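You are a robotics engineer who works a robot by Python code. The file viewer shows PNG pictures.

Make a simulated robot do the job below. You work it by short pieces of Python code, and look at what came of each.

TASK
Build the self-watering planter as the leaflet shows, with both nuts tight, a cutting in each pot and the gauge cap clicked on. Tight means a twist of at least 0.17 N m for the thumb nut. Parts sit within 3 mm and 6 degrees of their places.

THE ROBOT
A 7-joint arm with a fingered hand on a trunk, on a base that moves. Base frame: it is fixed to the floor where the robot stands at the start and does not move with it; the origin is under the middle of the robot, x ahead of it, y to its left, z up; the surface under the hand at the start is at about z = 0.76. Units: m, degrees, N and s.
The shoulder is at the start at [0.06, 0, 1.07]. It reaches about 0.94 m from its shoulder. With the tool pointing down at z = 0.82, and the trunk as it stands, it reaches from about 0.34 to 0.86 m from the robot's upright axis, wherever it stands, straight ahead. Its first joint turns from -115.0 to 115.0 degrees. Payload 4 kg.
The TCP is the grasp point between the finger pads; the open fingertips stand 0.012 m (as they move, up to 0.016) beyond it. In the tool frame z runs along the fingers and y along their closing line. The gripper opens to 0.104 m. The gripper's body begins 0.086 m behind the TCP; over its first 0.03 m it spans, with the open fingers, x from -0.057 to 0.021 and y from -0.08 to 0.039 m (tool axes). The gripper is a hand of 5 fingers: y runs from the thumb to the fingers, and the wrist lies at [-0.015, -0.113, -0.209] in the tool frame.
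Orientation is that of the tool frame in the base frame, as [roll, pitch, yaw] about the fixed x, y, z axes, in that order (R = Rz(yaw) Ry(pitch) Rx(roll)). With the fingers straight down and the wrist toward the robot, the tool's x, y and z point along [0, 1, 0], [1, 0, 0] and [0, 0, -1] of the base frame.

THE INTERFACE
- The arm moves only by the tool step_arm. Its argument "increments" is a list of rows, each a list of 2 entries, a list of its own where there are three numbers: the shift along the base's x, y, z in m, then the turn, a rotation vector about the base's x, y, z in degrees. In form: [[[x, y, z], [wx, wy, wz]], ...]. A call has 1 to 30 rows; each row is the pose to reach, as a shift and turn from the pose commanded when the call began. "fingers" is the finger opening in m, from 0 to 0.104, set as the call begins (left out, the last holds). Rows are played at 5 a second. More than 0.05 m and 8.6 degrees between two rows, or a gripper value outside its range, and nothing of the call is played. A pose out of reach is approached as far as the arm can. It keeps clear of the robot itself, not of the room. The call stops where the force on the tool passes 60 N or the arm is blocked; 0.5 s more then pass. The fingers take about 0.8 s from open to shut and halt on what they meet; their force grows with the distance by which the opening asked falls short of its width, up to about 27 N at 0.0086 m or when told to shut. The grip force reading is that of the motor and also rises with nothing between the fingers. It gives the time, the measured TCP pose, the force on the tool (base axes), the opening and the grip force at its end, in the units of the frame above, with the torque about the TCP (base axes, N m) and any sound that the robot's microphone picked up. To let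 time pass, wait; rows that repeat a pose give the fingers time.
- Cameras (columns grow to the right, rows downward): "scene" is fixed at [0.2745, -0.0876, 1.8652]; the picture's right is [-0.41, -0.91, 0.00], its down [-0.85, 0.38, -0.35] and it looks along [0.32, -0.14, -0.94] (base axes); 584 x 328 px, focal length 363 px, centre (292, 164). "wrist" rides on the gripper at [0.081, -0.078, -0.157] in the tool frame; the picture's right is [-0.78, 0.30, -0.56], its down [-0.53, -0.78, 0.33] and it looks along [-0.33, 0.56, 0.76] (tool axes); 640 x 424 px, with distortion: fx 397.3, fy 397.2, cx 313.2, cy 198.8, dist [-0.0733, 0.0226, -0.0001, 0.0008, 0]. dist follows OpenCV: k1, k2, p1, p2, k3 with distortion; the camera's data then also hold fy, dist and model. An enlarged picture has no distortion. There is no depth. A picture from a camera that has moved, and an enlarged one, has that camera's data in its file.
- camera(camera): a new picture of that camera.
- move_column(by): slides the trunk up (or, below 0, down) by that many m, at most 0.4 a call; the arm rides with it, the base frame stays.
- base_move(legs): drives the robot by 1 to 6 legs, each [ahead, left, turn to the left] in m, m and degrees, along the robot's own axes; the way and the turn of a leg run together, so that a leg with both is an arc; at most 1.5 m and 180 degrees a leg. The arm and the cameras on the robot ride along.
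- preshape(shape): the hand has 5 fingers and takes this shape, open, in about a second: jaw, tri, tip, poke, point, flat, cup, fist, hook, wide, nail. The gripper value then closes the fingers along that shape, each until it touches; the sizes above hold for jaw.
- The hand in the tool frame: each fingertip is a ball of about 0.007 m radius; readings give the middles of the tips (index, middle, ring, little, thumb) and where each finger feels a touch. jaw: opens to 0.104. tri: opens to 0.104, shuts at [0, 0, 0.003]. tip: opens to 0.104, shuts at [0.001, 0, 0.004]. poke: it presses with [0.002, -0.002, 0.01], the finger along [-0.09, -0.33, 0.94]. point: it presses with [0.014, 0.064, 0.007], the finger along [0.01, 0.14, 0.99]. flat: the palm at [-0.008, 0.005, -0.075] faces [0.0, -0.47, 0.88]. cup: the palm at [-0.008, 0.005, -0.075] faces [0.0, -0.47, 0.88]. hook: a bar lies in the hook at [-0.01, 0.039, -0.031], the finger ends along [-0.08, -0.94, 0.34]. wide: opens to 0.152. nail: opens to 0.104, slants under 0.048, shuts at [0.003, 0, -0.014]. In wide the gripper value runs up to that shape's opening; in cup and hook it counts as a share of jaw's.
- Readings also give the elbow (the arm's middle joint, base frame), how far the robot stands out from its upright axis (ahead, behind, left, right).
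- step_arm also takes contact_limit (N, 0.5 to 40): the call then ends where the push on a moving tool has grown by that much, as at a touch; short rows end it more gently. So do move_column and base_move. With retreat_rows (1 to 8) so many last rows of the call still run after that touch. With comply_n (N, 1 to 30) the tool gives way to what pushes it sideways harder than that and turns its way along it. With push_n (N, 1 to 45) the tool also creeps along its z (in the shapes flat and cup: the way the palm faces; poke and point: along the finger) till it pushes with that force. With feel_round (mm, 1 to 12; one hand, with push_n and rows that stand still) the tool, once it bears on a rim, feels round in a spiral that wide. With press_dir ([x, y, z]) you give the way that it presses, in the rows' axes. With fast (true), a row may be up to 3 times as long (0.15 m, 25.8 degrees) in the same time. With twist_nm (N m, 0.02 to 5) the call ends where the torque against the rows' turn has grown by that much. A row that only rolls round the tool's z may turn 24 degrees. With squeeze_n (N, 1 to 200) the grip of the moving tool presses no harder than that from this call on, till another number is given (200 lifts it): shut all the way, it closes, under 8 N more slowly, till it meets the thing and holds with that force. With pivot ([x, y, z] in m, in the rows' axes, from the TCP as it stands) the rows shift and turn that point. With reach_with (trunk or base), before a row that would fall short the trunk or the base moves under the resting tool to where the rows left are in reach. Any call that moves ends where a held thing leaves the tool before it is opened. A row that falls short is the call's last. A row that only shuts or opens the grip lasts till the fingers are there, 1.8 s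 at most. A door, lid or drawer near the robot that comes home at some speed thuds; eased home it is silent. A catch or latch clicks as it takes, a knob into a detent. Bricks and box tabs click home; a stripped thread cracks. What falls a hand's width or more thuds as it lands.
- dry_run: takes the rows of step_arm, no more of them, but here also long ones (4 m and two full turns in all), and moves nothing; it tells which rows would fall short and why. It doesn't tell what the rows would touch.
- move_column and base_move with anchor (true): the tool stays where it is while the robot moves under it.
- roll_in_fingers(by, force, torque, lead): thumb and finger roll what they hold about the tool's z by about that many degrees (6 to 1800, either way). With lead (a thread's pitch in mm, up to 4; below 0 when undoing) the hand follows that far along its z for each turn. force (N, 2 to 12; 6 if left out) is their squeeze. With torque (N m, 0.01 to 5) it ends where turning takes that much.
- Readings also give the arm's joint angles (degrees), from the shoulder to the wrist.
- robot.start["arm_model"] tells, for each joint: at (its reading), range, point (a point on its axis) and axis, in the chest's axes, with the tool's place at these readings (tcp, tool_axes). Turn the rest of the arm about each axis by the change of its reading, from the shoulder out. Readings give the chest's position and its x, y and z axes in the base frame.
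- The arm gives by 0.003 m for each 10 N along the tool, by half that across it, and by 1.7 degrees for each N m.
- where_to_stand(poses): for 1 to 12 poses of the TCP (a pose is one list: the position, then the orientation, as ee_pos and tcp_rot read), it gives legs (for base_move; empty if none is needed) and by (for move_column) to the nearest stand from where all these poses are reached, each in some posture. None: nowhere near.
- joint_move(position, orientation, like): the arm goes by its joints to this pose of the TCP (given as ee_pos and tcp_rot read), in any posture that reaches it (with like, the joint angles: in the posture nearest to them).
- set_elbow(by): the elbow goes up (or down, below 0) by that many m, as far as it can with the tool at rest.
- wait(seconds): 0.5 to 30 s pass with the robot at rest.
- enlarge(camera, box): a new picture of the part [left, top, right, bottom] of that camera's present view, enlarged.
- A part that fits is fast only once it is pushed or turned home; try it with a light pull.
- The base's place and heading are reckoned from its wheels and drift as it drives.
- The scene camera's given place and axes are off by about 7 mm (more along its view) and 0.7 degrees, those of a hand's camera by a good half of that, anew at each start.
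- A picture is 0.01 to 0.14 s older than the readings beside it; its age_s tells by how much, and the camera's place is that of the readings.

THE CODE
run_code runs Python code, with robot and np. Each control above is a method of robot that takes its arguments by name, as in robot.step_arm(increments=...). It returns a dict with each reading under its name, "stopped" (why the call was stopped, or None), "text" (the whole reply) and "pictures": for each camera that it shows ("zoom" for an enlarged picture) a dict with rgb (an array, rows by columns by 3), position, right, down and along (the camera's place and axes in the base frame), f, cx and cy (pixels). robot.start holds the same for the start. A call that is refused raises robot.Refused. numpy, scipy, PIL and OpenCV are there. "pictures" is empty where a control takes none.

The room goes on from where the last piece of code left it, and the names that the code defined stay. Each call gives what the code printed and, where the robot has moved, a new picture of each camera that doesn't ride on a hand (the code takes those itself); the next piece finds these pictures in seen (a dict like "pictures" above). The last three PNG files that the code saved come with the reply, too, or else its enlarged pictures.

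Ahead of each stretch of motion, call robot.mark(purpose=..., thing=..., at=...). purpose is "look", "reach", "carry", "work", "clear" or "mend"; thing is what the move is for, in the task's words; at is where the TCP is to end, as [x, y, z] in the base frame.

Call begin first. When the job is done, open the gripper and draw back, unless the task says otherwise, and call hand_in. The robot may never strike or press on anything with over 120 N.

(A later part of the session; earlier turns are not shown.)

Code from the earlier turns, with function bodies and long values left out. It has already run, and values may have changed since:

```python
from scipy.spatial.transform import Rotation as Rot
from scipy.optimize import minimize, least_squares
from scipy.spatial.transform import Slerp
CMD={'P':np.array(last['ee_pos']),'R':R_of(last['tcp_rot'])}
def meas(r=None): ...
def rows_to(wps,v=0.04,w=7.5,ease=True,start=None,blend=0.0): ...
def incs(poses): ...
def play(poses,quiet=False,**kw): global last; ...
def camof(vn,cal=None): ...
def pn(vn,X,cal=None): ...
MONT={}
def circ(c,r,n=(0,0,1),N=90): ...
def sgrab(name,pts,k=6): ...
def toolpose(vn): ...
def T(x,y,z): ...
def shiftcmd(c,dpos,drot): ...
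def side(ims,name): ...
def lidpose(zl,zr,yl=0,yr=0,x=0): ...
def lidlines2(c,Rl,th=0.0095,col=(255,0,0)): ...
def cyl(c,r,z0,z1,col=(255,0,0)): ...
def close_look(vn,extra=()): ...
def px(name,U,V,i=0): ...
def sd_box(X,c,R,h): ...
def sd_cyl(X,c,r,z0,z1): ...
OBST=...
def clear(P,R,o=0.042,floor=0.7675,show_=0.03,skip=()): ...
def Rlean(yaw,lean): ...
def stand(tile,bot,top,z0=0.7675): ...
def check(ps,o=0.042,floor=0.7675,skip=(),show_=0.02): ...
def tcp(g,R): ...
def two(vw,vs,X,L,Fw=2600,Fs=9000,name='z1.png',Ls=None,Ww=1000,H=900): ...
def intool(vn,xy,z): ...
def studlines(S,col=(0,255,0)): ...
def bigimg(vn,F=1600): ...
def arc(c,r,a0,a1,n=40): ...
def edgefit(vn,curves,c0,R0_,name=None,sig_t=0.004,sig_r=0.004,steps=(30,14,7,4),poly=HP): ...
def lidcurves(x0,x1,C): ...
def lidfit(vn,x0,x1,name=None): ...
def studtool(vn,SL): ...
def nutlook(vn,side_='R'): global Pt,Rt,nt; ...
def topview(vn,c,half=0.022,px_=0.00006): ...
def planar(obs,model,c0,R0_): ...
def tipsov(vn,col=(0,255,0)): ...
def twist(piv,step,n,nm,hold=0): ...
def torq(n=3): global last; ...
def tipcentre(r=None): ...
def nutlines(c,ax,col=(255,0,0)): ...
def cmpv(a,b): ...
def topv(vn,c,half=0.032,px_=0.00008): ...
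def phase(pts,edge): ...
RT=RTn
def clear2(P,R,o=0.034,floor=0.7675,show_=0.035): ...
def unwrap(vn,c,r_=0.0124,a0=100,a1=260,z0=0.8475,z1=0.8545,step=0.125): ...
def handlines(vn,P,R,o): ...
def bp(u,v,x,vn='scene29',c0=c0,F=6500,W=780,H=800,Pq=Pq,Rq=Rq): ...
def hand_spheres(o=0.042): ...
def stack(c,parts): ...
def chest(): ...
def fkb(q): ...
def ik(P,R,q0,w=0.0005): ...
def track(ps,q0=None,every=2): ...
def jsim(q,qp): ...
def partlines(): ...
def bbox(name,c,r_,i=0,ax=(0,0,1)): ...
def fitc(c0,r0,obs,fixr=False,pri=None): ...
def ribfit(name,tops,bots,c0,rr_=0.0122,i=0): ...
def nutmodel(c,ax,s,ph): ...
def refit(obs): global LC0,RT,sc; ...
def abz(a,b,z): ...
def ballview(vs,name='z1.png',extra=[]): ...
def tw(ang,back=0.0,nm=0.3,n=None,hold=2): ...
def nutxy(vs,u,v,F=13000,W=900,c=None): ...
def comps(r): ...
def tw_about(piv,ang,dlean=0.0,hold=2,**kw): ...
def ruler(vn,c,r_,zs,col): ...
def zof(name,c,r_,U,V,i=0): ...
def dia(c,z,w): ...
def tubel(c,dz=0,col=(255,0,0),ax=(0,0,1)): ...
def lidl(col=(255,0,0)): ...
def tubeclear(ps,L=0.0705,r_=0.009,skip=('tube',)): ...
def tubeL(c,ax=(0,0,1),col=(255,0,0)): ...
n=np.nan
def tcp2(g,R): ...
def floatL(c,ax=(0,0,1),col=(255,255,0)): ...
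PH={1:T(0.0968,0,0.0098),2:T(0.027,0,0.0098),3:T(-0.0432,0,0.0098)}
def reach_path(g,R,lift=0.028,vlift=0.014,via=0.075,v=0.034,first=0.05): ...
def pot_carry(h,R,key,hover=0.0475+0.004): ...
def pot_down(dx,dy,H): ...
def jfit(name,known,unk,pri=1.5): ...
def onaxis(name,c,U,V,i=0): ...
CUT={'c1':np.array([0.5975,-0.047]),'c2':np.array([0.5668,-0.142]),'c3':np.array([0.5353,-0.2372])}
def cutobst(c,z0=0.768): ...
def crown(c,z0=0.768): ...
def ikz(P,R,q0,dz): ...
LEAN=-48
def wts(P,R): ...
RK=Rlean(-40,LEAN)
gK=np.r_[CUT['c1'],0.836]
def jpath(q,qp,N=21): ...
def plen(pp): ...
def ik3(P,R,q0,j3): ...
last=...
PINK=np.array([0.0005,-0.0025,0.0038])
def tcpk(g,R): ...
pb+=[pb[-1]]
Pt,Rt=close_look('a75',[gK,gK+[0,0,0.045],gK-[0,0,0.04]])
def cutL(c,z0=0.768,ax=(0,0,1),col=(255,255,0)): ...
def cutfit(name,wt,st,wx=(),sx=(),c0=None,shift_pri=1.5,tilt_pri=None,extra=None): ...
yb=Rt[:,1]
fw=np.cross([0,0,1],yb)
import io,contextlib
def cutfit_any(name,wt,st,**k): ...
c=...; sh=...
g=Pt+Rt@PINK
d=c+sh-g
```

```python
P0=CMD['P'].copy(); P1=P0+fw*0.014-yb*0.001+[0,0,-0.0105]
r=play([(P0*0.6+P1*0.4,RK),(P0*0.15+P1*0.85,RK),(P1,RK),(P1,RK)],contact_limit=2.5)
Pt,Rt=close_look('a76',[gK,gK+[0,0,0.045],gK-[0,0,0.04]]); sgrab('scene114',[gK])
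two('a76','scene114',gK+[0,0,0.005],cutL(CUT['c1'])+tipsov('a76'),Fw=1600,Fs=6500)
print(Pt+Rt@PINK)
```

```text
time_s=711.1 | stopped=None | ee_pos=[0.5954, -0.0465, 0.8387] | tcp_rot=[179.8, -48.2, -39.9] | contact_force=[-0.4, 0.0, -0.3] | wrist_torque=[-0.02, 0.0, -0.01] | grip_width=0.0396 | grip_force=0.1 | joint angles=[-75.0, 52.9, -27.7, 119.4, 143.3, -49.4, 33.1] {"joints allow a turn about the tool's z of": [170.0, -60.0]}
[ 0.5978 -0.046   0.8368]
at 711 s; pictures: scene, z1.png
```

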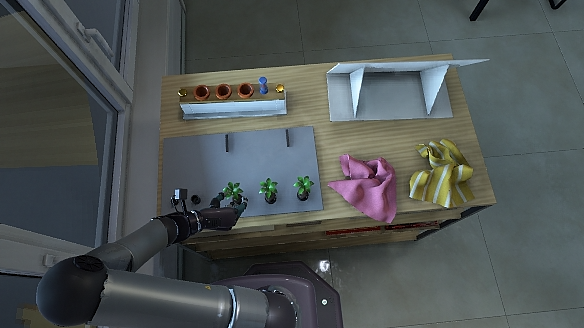

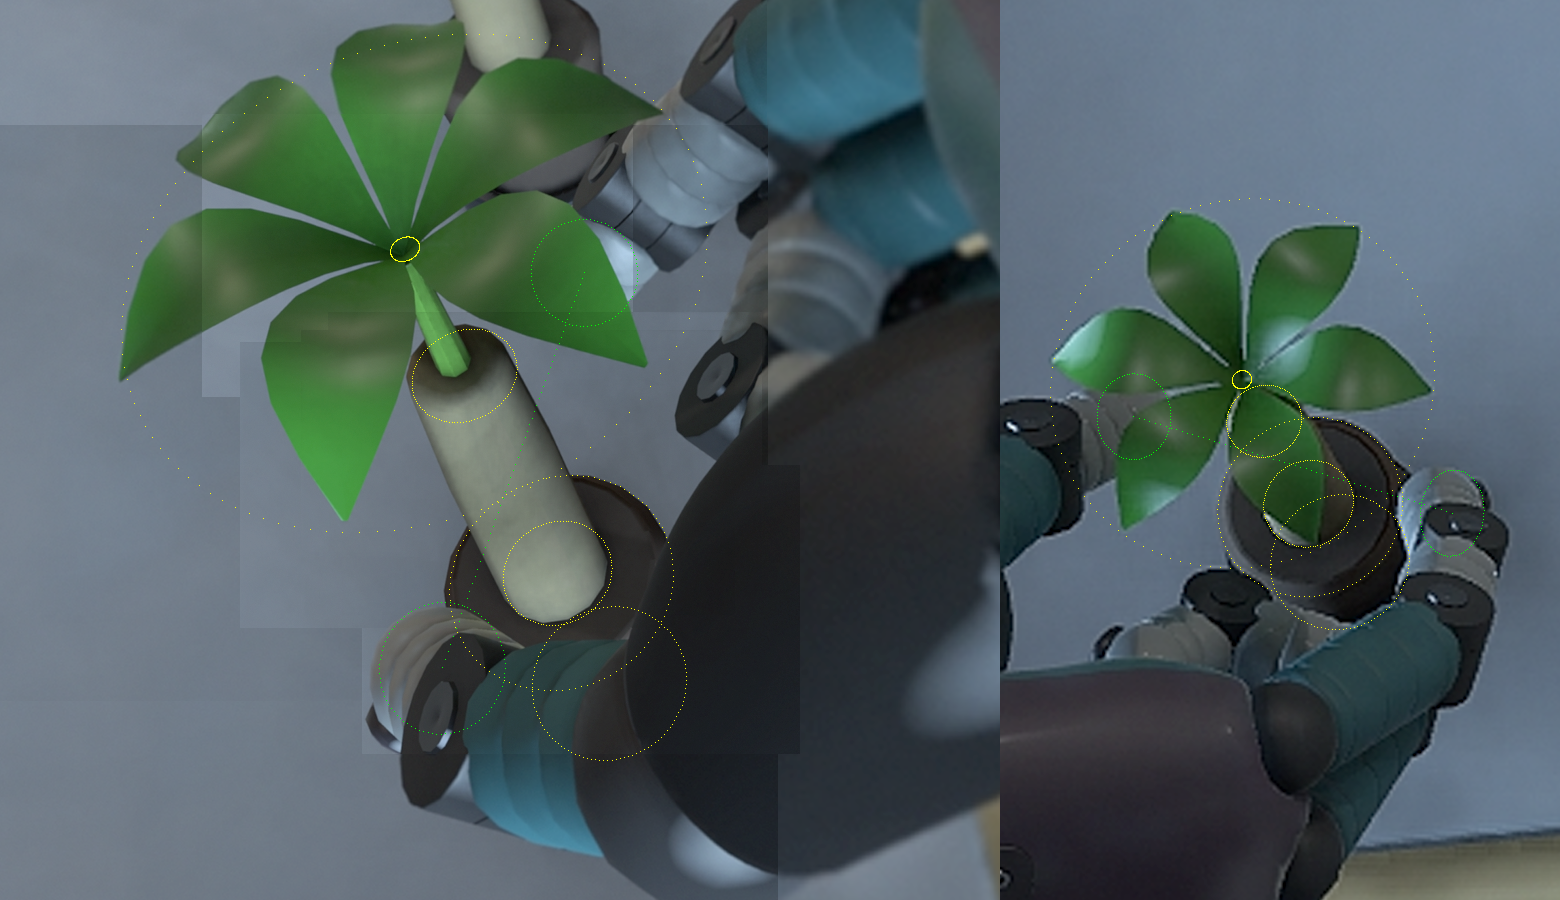

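```python
r=play([(CMD['P'],CMD['R'])]*2,fingers=0,squeeze_n=8)
print(r['fingertips'])
Pt,Rt=close_look('a77',[gK,gK+[0,0,0.045],gK-[0,0,0.04]]); sgrab('scene115',[gK])
two('a77','scene115',gK+[0,0,0.005],cutL(CUT['c1'])+tipsov('a77'),Fw=1600,Fs=6500)
print(Pt+Rt@PINK)
POTC={3:PH[3]+RT@np.array([-0.0012,0.0012,0]),2:PH[2].copy(),1:PH[1].copy()}; print(POTC,RT)
def cut_clear(ps,key):
    out={}
    pts=[(0.012,-0.068),(0.0155,-0.03),(0.0305,0.045),(0.02,0.054)]
    for p,R in ps:
        g=p+R@PINK; X=np.vstack([circ(g+[0,0,h],r_,N=16) for r_,h in pts])
        for k,f in OBST.items():
            if k!=key: out[k]=min(out.get(k,9),f(X).min())
    return {k:round(v*1000) for k,v in out.items() if v<0.04}
def cut_carry(h,R,key,hover=0.0115+0.068+0.007,away=None):
    P0,R0=CMD['P'].copy(),CMD['R'].copy()
    Pe=tcpk(POTC[h]+[0,0,hover],R)
    d=Pe-P0; d[2]=0; u=d/np.linalg.norm(d); u0=u if away is None else np.array(away)
    sl=Slerp([0,1],Rot.from_matrix([R0,R]))
    pb=rows_to([(P0+[0,0,0.035],R0),(P0+u0*0.06+[0,0,0.075],sl(0.15).as_matrix()),(Pe-u*0.10+[0,0,0.016],sl(0.85).as_matrix()),(Pe-u*0.02+[0,0,0.016],R),(Pe+[0,0,0.008],R),(Pe,R)],v=0.024,w=5,blend=0.6)
    ps=[((P0*0.6+pb[0][0]*0.4),R0)]+pb+[pb[-1]]
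    track(ps,every=5)
    print(len(ps),'hand',check(ps,o=0.014,skip=(key,),show_=0.04),'cutting',cut_clear(ps[:-3],key))
    for p,R_ in ps: print((p+R_@PINK).round(3),end=' ')
    print(robot.dry_run(increments=incs(ps+[(Pe-[0,0,0.03],R),(Pe-[0,0,0.06],R)]))['text'])
    return ps
RQ2=Rlean(-40+7.3,LEAN)
ps=cut_carry(3,RQ2,'c1',away=[0.99,-0.1,0])
```

```text
time_s=713.3 | stopped=None | ee_pos=[0.5953, -0.0465, 0.8386] | tcp_rot=[179.7, -48.2, -39.8] | contact_force=[0.3, -0.8, -0.9] | wrist_torque=[0.01, 0.0, -0.03] | grip_width=0.008 | grip_force=8.0 | joint angles=[-75.0, 52.9, -27.7, 119.4, 143.3, -49.4, 33.1] {'mean force': [0.02, -0.01, -0.11], 'touch': [[0.0012, 0.0065, 0.0053], None, None, None, [0.0008, -0.0066, 0.0035]], "joints allow a turn about the tool's z of": [170.0, -60.0]}
[[0.0013, 0.0104, 0.0039], [-0.0068, -0.0028, -0.0547], [-0.025, -0.0079, -0.0622], [-0.0356, -0.0067, -0.0681], [0.0, -0.014, 0.0026]]
[ 0.5977 -0.046   0.8367]
{3: array([ 0.9113, -0.1995,  0.8417]), 2: array([ 0.9351, -0.1322,  0.8417]), 1: array([ 0.9595, -0.0668,  0.8417])} [[ 0.3495  0.9369  0.    ]
 [ 0.9369 -0.3495  0.    ]
 [ 0.      0.     -1.    ]]
0 [-75.  52. -28. 120. 143. -49.  33.] dq 1.0 err 0 0 elbow [0.41 0.2  1.29]
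5 [-72.  44. -33. 114. 141. -56.  21.] dq 3.0 err 0 0 elbow [0.4  0.17 1.33]
10 [-61.  47. -37. 103. 139. -51.   7.] dq 3.0 err 0 0 elbow [0.45 0.15 1.31]
15 [-49.  54. -39.  85. 143. -48.  -7.] dq 4.0 err 0 0 elbow [0.5  0.12 1.28]
20 [-40.  63. -38.  69. 147. -49. -15.] dq 0.0 err 0 0 elbow [0.54 0.09 1.23]
21 hand {'cap': 33} cutting {'trough': 34, 'pot1': 21, 'c2': 40}
[ 0.6   -0.048  0.841] [ 0.6   -0.048  0.848] [ 0.603 -0.048  0.869] [ 0.618 -0.049  0.884] [ 0.637 -0.051  0.896] [ 0.656 -0.054  0.908] [ 0.675 -0.063  0.914] [ 0.694 -0.075  0.918] [ 0.713 -0.087  0.922] [ 0.732 -0.099  0.926] [ 0.751 -0.111  0.93 ] [ 0.77  -0.123  0.934] [ 0.789 -0.135  0.938] [ 0.808 -0.147  0.941] [ 0.828 -0.158  0.944] [ 0.848 -0.169  0.944] [ 0.869 -0.179  0.944] [ 0.889 -0.189  0.943] [ 0.907 -0.197  0.936] [ 0.911 -0.2    0.928] [ 0.911 -0.2    0.928] every row is in reach
fingertips at the last pose, as now bent (base frame): [[0.905, -0.21, 0.868], [0.87, -0.172, 0.901], [0.858, -0.16, 0.893], [0.848, -0.154, 0.889], [0.916, -0.19, 0.868]]
at 713 s; pictures: scene, z1.png
```

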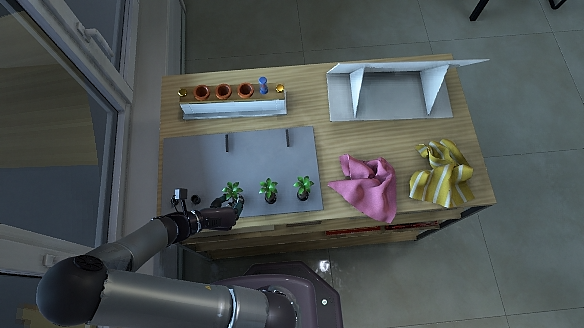

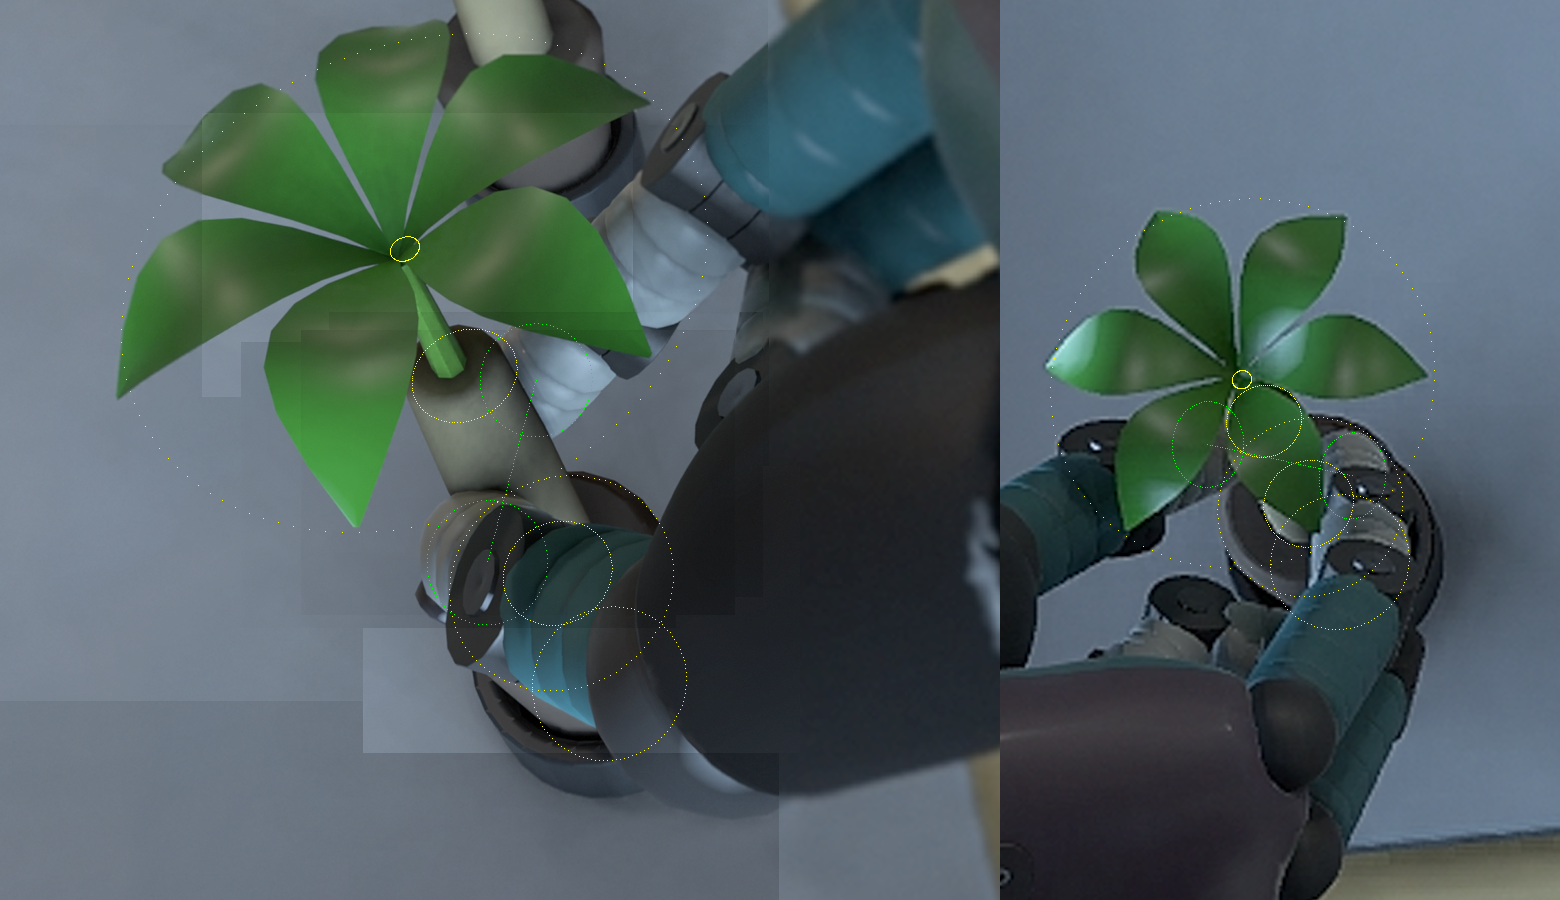

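```python
RQ2=Rlean(-40+4.2,LEAN)
buf=io.StringIO()
with contextlib.redirect_stdout(buf): ps=cut_carry(3,RQ2,'c1',away=[0.99,-0.1,0])
txt=buf.getvalue(); print([l for l in txt.split('\n') if 'hand' in l], 'every row is in reach' in txt)
if 'every row is in reach' in txt:
    robot.mark(purpose='carry',thing='cutting',at=tcpk(POTC[3]+[0,0,0.032],RQ2).tolist())
    r=play(ps)
    Pt,Rt=toolpose('a77'); g0=POTC[3]+[0,0,0.0865]
    Pt,Rt=close_look('a78',[g0+[0,0,0.045],g0-[0,0,0.04],POTC[3]]); sgrab('scene116',[g0])
    g=Pt+Rt@PINK; print(g)
    def potT(c,col=(255,0,0)): return [(circ(np.r_[c[:2],0.8535],r_,N=150),col) for r_ in (0.026,0.018)]
    two('a78','scene116',g0-[0,0,0.015],cutL(g,g[2]-0.068)+potT(POTC[3])+potT(POTC[2]),Fw=1400,Fs=6500)
```

```text
["21 hand {'cap': 33} cutting {'trough': 34, 'pot1': 21, 'c2': 40}"] True
time_s=717.9 | stopped=None | ee_pos=[0.9062, -0.1999, 0.9318] | tcp_rot=[179.7, -47.9, -35.9] | contact_force=[0.5, 0.4, -0.2] | wrist_torque=[0.01, -0.01, -0.01] | grip_width=0.0077 | grip_force=8.1 | joint angles=[-35.8, 61.6, -28.6, 66.5, 139.8, -56.4, -10.1] {'touch': [[0.0019, 0.0043, 0.0046], None, None, None, [0.0015, -0.0084, 0.0039]], "joints allow a turn about the tool's z of": [210.0, -350.0]}
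[ 0.9105 -0.1993  0.9279]
at 718 s; pictures: scene, z1.png
```

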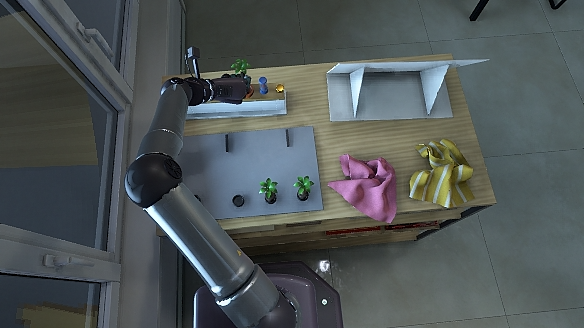

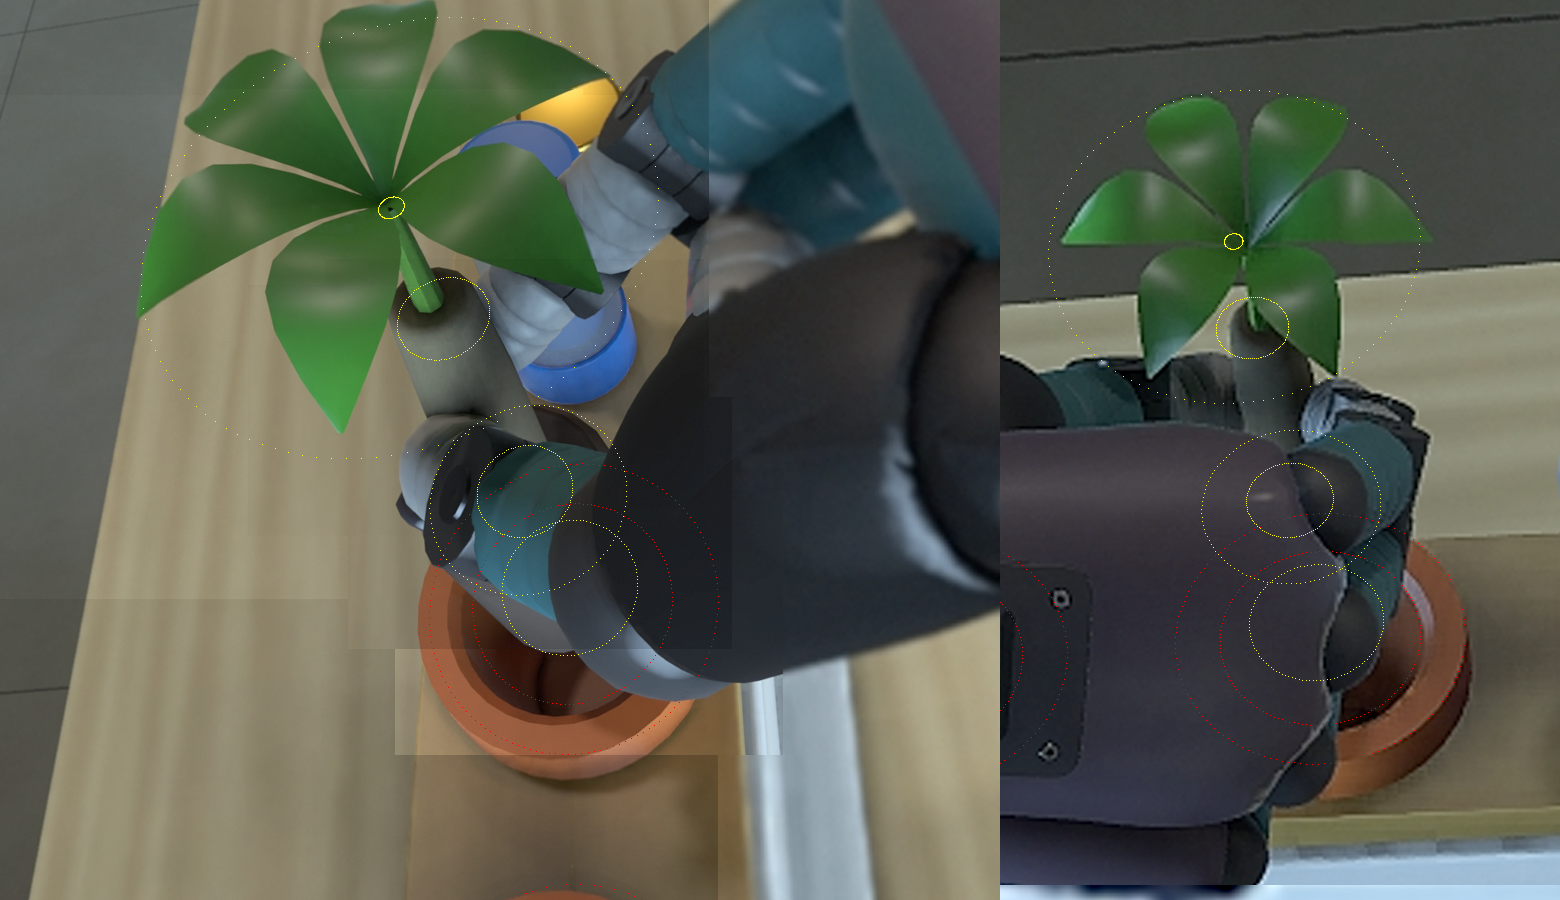

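```python
c,ax,lf,sh=cutfit_any('z1.png',[(436,2),(609,75),(602,294),(342,433),(137,318),(185,123)],[(1346,112),(1432,240),(1335,376),(1152,377),(1062,242),(1146,113)],wx=[(0.09,(430,305)),(0.114,(389,207))],sx=[(0.114,(1245,243)),(0.09,(1259,325))],c0=g,extra=[(np.r_[POTC[3][:2],0.8535],0.026,(418,n,n,763)),(np.r_[POTC[3][:2],0.8535],0.0195,(447,n,n,727))])
foot=c-ax*0.068; print('foot - pot',(foot-POTC[3])*1000,'pinch - pot',(c-POTC[3])*1000,'leaf needs',(69.55-lf+30)%60-30)
two('a78','scene116',g0-[0,0,0.06],cutL(foot+sh,foot[2]+sh[2],ax)+potT(POTC[3]+sh),Fw=3000,Fs=6500,name='z2.png',Ls=cutL(foot,foot[2],ax))
```

```text
pinch-level axis [ 0.908  -0.1991  0.9313] tilt [-0.2 -1.8] leaf 8.1 wrist shift [ 3.1  0.3 -1.1] rms 0.77 max 2.9
foot - pot [-3.1127  2.5927 21.6794] pinch - pot [-3.2994  0.3985 89.6438] leaf needs 1.4602212356844433
at 718 s; pictures: z2.png
```

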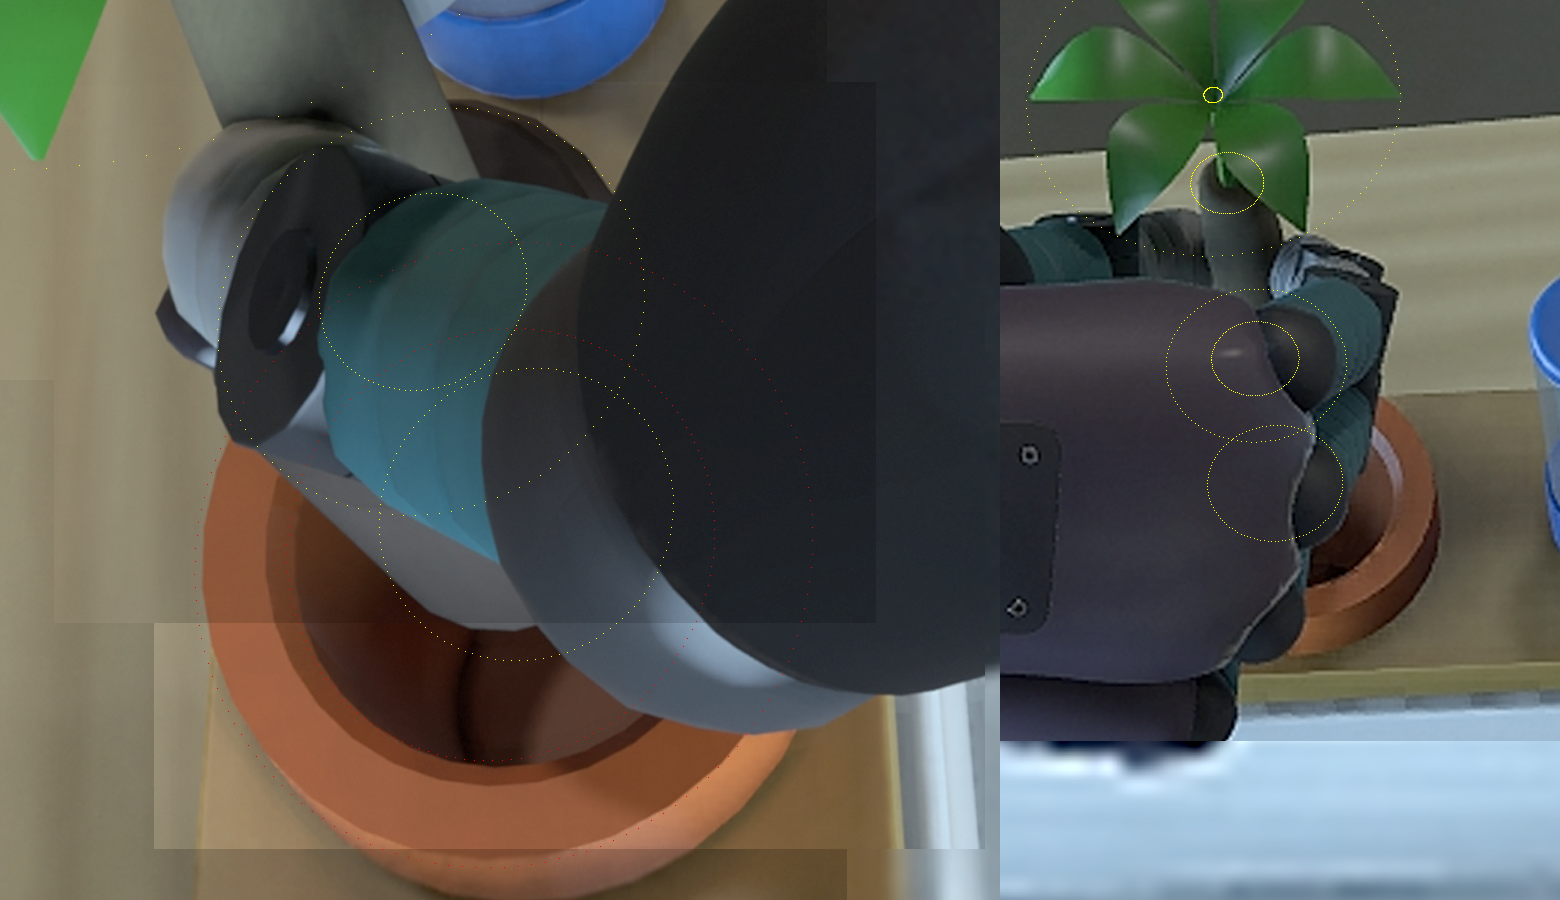

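```python
gc=CMD['P']+CMD['R']@PINK
P1,R1=shiftcmd(gc,np.array([0.0024,0.0010,-0.004]),[0,0,1.5])
r=play([(P1,R1)]+[(P1-[0,0,d],R1) for d in (0.005,0.010,0.015,0.020,0.025,0.030,0.034,0.036)],contact_limit=2)
g0=POTC[3]+[0,0,0.046]
Pt,Rt=close_look('a79',[g0+[0,0,0.045],g0-[0,0,0.04],POTC[3]]); sgrab('scene117',[g0])
g=Pt+Rt@PINK; print(g)
two('a79','scene117',g0-[0,0,0.0],cutL(g,g[2]-0.0687)+potT(POTC[3])+potT(POTC[2]),Fw=1400,Fs=6500)
```

```text
time_s=720.2 | stopped=None | ee_pos=[0.9101, -0.1975, 0.8885] | tcp_rot=[179.7, -47.9, -34.4] | contact_force=[-0.1, 0.9, -0.5] | wrist_torque=[-0.03, 0.01, -0.01] | grip_width=0.0077 | grip_force=8.2 | joint angles=[-36.1, 66.1, -29.1, 66.3, 139.6, -52.9, -7.2] {'touch': [[0.002, 0.0049, 0.005], None, None, None, [0.0007, -0.0084, 0.0044]], "joints allow a turn about the tool's z of": [210.0, -320.0]}
[ 0.9136 -0.1977  0.8878]
at 720 s; pictures: scene, z1.png
```

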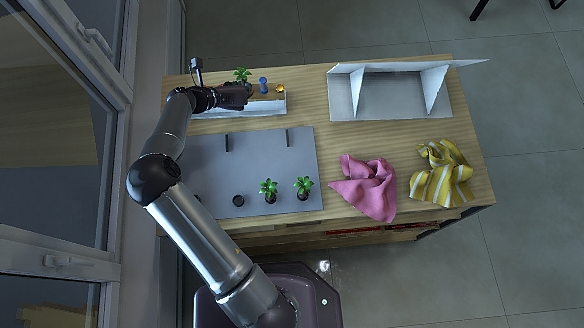

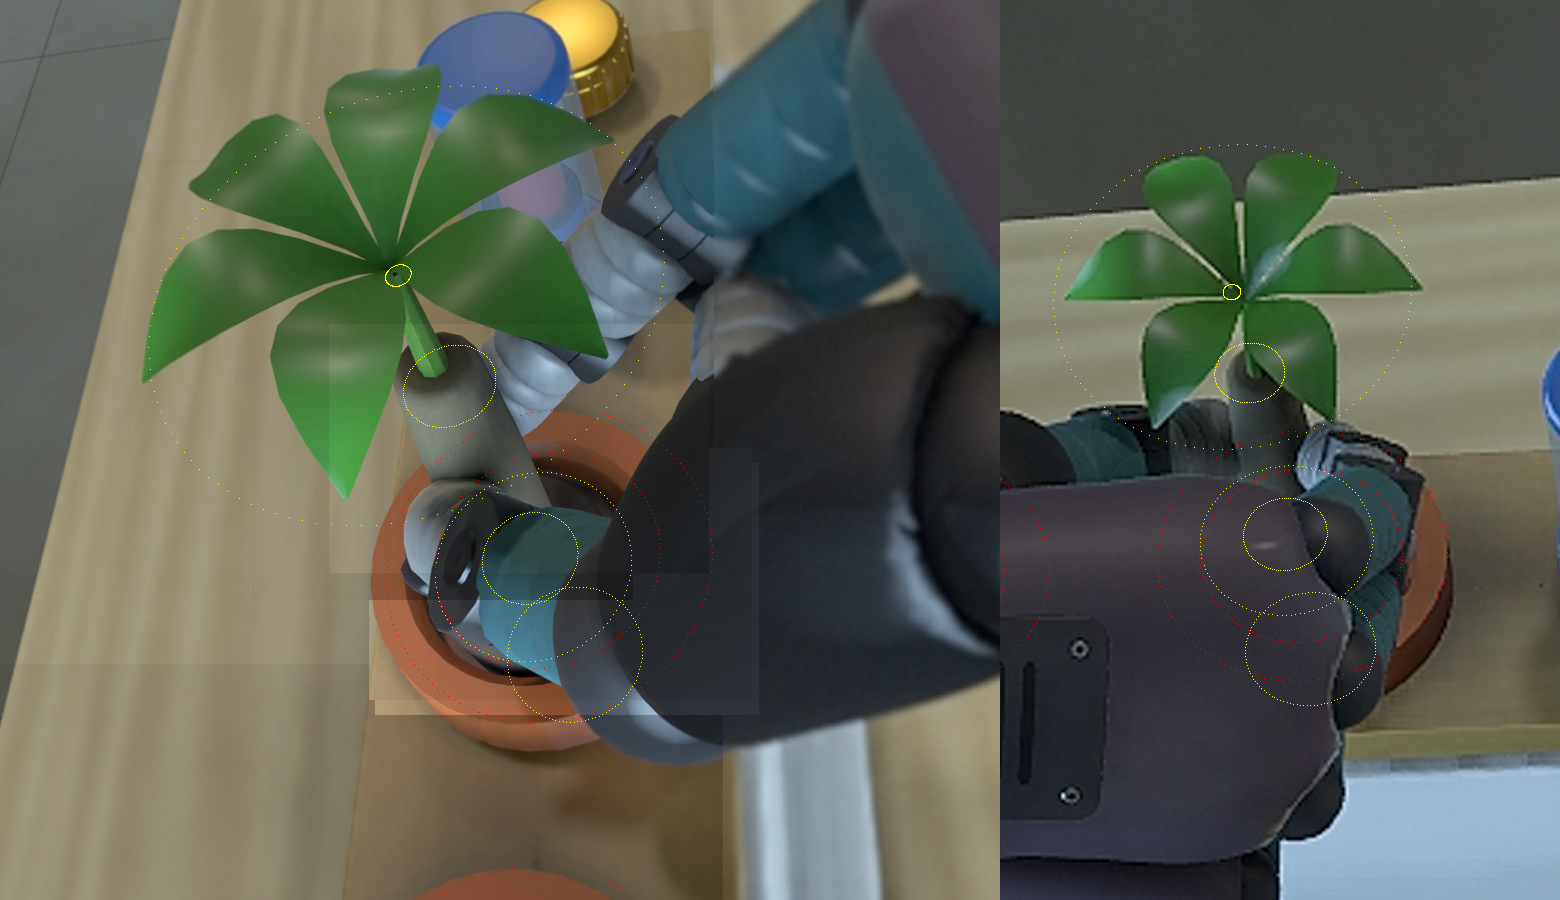

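```python
P0=CMD['P'].copy(); R1=CMD['R'].copy(); z0=meas()[0][2]
r=play([(P0+np.array([-0.0004,-0.0004,0])-[0,0,d],R1) for d in (0.003,0.006,0.009,0.011,0.013,0.015,0.017,0.019,0.019)],contact_limit=2)
print('went',z0-meas()[0][2])
g0=POTC[3]+[0,0,0.032]
Pt,Rt=close_look('a80',[g0+[0,0,0.045],g0-[0,0,0.04],POTC[3]]); sgrab('scene118',[g0])
g=Pt+Rt@PINK; print(g)
two('a80','scene118',g0-[0,0,0.0],cutL(POTC[3],g[2]-0.0687)+potT(POTC[3]),Fw=1400,Fs=6500)
```

```text
time_s=721.9 | stopped=stopped in row 6: the force on the tool changed by as much as was asked; the commanded pose now lies on the row's line, as far along as the tool got | ee_pos=[0.9087, -0.1993, 0.8808] | tcp_rot=[179.5, -47.7, -34.2] | contact_force=[0.0, -0.1, 1.5] | wrist_torque=[-0.01, 0.01, 0.01] | grip_width=0.0073 | grip_force=7.5 | joint angles=[-35.8, 67.1, -28.9, 66.2, 139.2, -52.4, -6.2] {'touch': [[0.0019, 0.0053, 0.0048], None, None, None, [0.002, -0.0084, 0.0042]], "joints allow a turn about the tool's z of": [210.0, -310.0], 'stopped in row 6': "the force on the tool changed by as much as was asked; the commanded pose now lies on the row's line, as far along as the tool got"}
went 0.007699999999999929
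[ 0.9112 -0.1998  0.8767]
at 722 s; pictures: scene, z1.png
```

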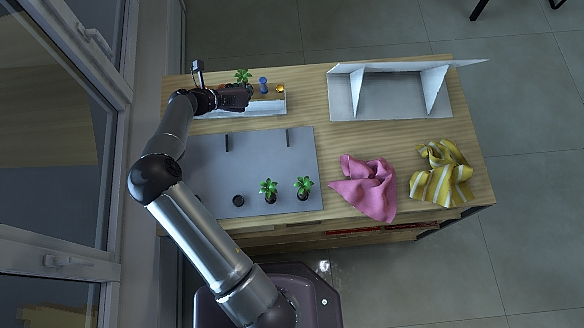

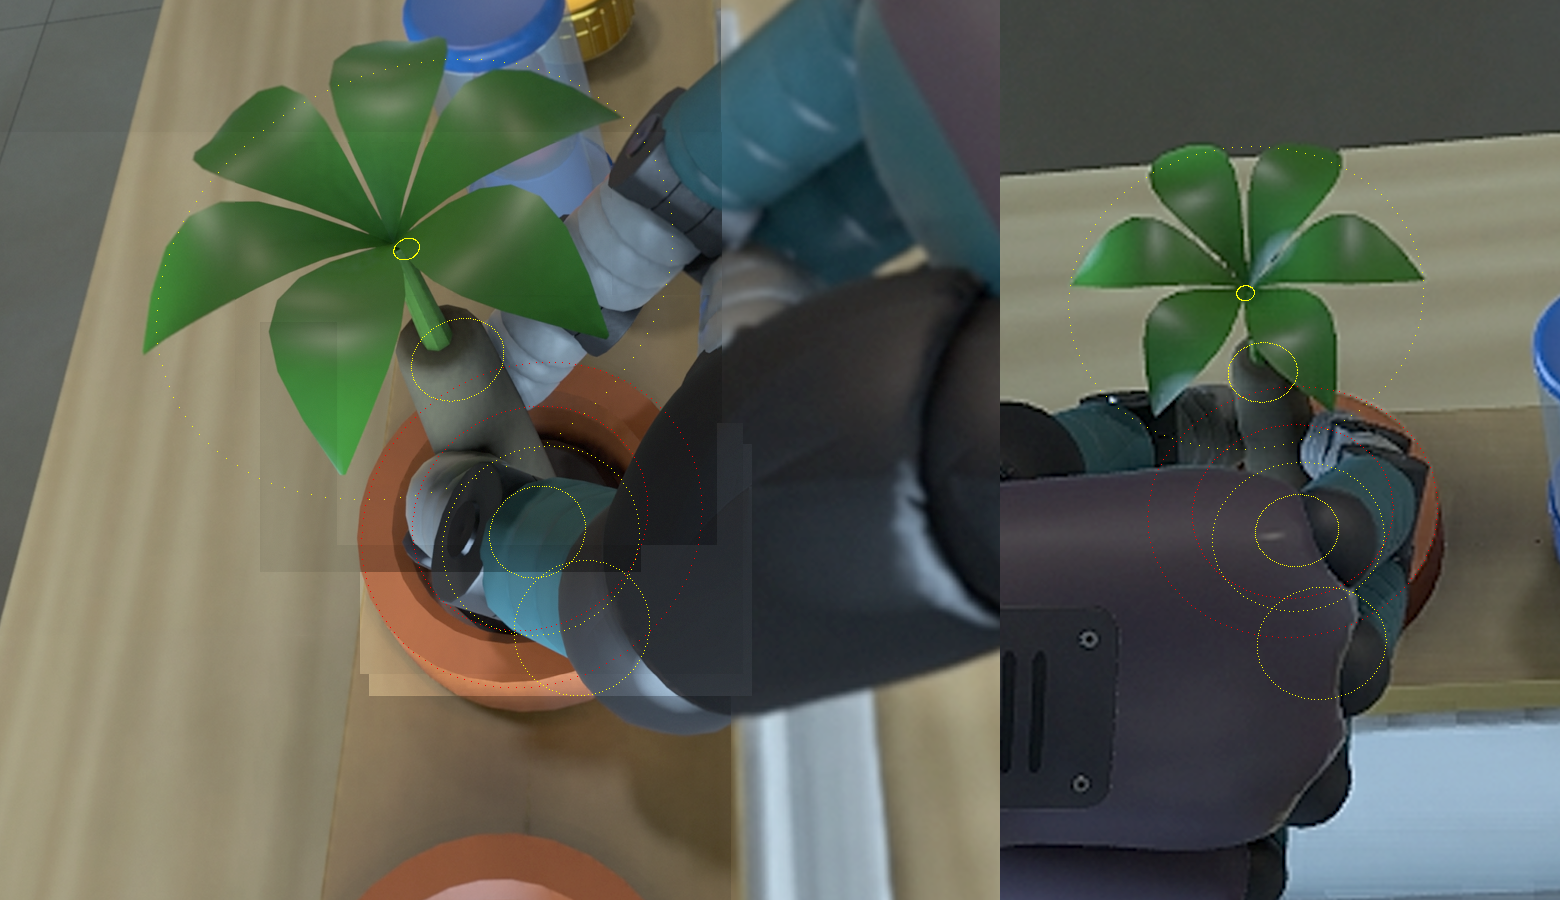

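```python
Z0=0.809
OBST.pop('c1',None); OBST['k3']=cutobst(POTC[3],Z0); OBST['r1']=stack(np.r_[CUT['c1'],0],[(0.019,0.767,0.781)])
def cut_reach(key,yaw,short=0.003):
    R=Rlean(yaw,LEAN); g=np.r_[CUT[key]+[0.0003,0.0002],0.8362]; zt=R[:,2]
    P0,R0=CMD['P'].copy(),CMD['R'].copy()
    pa=[(P0,R0)]*2+rows_to([(P0-R0[:,2]*0.055,R0)],v=0.016)
    lt=-R[:,1]; bk=-zt.copy(); bk[2]=0; bk/=np.linalg.norm(bk)
    sl=Slerp([0,1],Rot.from_matrix([R0,R]))
    w1=pa[-1][0]-R0[:,2]*0.02+[-0.03,0.01,0]
    w2=tcpk(g+bk*0.035+lt*0.065+[0,0,0.085],R)
    pb=rows_to([(w1,sl(0.1).as_matrix()),(w2,R),(tcpk(g-zt*0.072+lt*0.008+[0,0,0.005],R),R),(tcpk(g-zt*0.045,R),R),(tcpk(g-zt*short,R),R)],v=0.027,w=5.5,start=pa[-1],blend=0.7)
    pb=pb[:-1]+[((pb[-2][0]+2*pb[-1][0])/3,R),pb[-1],pb[-1]]
    track(pa+pb,every=5)
    for p,R_ in pa+pb: print((p+R_@PINK).round(3),clear(p,R_,0.04,show_=0.03))
    print(robot.dry_run(increments=incs((pa+pb)[-30:]))['text'])
    return pa,pb,g,R
pa,pb,gK,RK=cut_reach('c2',-63)
```

```text
0 [-36.  67. -29.  66. 139. -53.  -7.] dq 0.0 err 0 0 elbow [0.56 0.07 1.21]
5 [-40.  60. -29.  75. 138. -53.  -5.] dq 2.0 err 0 0 elbow [0.54 0.08 1.25]
10 [-48.  51. -29.  90. 138. -59.   5.] dq 3.0 err 0 0 elbow [0.49 0.11 1.3 ]
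15 [-56.  44. -26. 104. 145. -69.  20.] dq 3.0 err 0 0 elbow [0.45 0.12 1.33]
20 [-61.  43. -23. 120. 150. -64.  34.] dq 4.0 err 0 0 elbow [0.43 0.13 1.33]
25 [-56.  52. -25. 118. 147. -54.  34.] dq 0.0 err 0 0 elbow [0.48 0.14 1.29]
[ 0.913 -0.199  0.879] {'trough': 30, 'pot1': 17, 'pot2': 24, 'float': 19, 'tube': 17, 'cap': 12, 'k3': 11}
[ 0.913 -0.199  0.879] {'trough': 30, 'pot1': 17, 'pot2': 24, 'float': 19, 'tube': 17, 'cap': 12, 'k3': 11}
[ 0.909 -0.196  0.883] {'pot1': 21, 'pot2': 27, 'float': 22, 'tube': 21, 'cap': 15, 'k3': 11}
[ 0.9   -0.19   0.892] {'float': 29, 'cap': 22, 'k3': 11}
[ 0.892 -0.184  0.902] {'cap': 30, 'k3': 10}
[ 0.884 -0.179  0.911] {'k3': 9}
[ 0.879 -0.176  0.916] {'k3': 11}
[ 0.868 -0.171  0.919] {'k3': 20}
[ 0.844 -0.161  0.926] {}
[ 0.819 -0.151  0.928] {}
[ 0.794 -0.143  0.928] {}
[ 0.768 -0.134  0.927] {}
[ 0.743 -0.126  0.926] {}
[ 0.717 -0.117  0.925] {}
[ 0.692 -0.109  0.924] {}
[ 0.666 -0.1    0.923] {}
[ 0.641 -0.092  0.922] {}
[ 0.615 -0.084  0.92 ] {'c2': 28}
[ 0.591 -0.084  0.912] {'c2': 18}
[ 0.568 -0.088  0.899] {'c2': 12}
[ 0.553 -0.096  0.884] {'c2': 14}
[ 0.554 -0.113  0.865] {'c2': 10}
[ 0.562 -0.131  0.847] {'c2': 12}
[ 0.565 -0.137  0.841] {'c2': 11}
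[ 0.566 -0.14   0.838] {'c2': 11}
[ 0.566 -0.14   0.838] {'c2': 11}
every row is in reach
fingertips at the last pose, as now bent (base frame): [[0.556, -0.146, 0.838], [0.542, -0.093, 0.873], [0.536, -0.078, 0.865], [0.532, -0.067, 0.86], [0.576, -0.135, 0.839]]
at 722 s; pictures: scene
```

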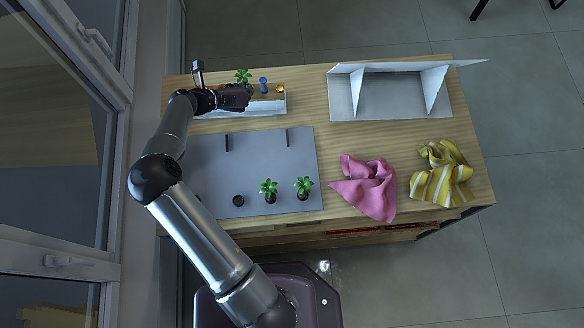

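```python
def flatten(pa,pb):
    n_=len(pa)-2
    pa=pa[:2]+[(p-np.array([0,0,0.007])*(i+1)/n_,R) for i,(p,R) in enumerate(pa[2:])]
    pb=[(p-np.array([0,0,0.007])*max(0,1-(i+1)/3),R) for i,(p,R) in enumerate(pb)]
    return pa,pb
pa,pb=flatten(pa,pb)
robot.mark(purpose='clear',thing='cutting',at=pa[-1][0].tolist())
r=play(pa,fingers=0.04,squeeze_n=8)
close_look('a81',[POTC[3],POTC[3]+[0,0,0.04],POTC[3]+[0,0,0.08]])
if not r['stopped']:
    robot.mark(purpose='reach',thing='cutting',at=tcpk(gK,RK).tolist())
    r=play(pb)
Pt,Rt=close_look('a82',[gK,gK+[0,0,0.045],gK-[0,0,0.04]]); sgrab('scene119',[gK,POTC[3]+[0,0,0.04]])
two('a82','scene119',gK+[0,0,0.005],cutL(CUT['c2'])+tipsov('a82'),Fw=1600,Fs=6500)
print(Pt+Rt@PINK)
two('a81','scene119',POTC[3]+[0,0,0.04],cutL(POTC[3],Z0)+potT(POTC[3]),Fw=1700,Fs=6500,name='z2.png')
```

```text
time_s=724.8 | stopped=None | ee_pos=[0.8773, -0.1765, 0.9102] | tcp_rot=[179.7, -47.9, -34.4] | contact_force=[-0.8, 0.4, 1.1] | wrist_torque=[0.01, -0.01, 0.01] | grip_width=0.0378 | grip_force=0.0 | joint angles=[-40.5, 59.9, -29.4, 75.8, 137.4, -52.4, -3.7] {"joints allow a turn about the tool's z of": [210.0, -320.0]}
time_s=728.8 | stopped=None | ee_pos=[0.5638, -0.1379, 0.8405] | tcp_rot=[-179.7, -48.7, -62.8] | contact_force=[0.5, -0.5, 0.8] | wrist_torque=[0.0, -0.02, 0.01] | grip_width=0.0378 | grip_force=0.0 | joint angles=[-55.1, 51.8, -23.7, 118.1, 145.4, -54.4, 35.8] {"joints allow a turn about the tool's z of": [160.0, -80.0]}
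[ 0.5653 -0.1392  0.8391]
at 729 s; pictures: scene, z1.png, z2.png
```

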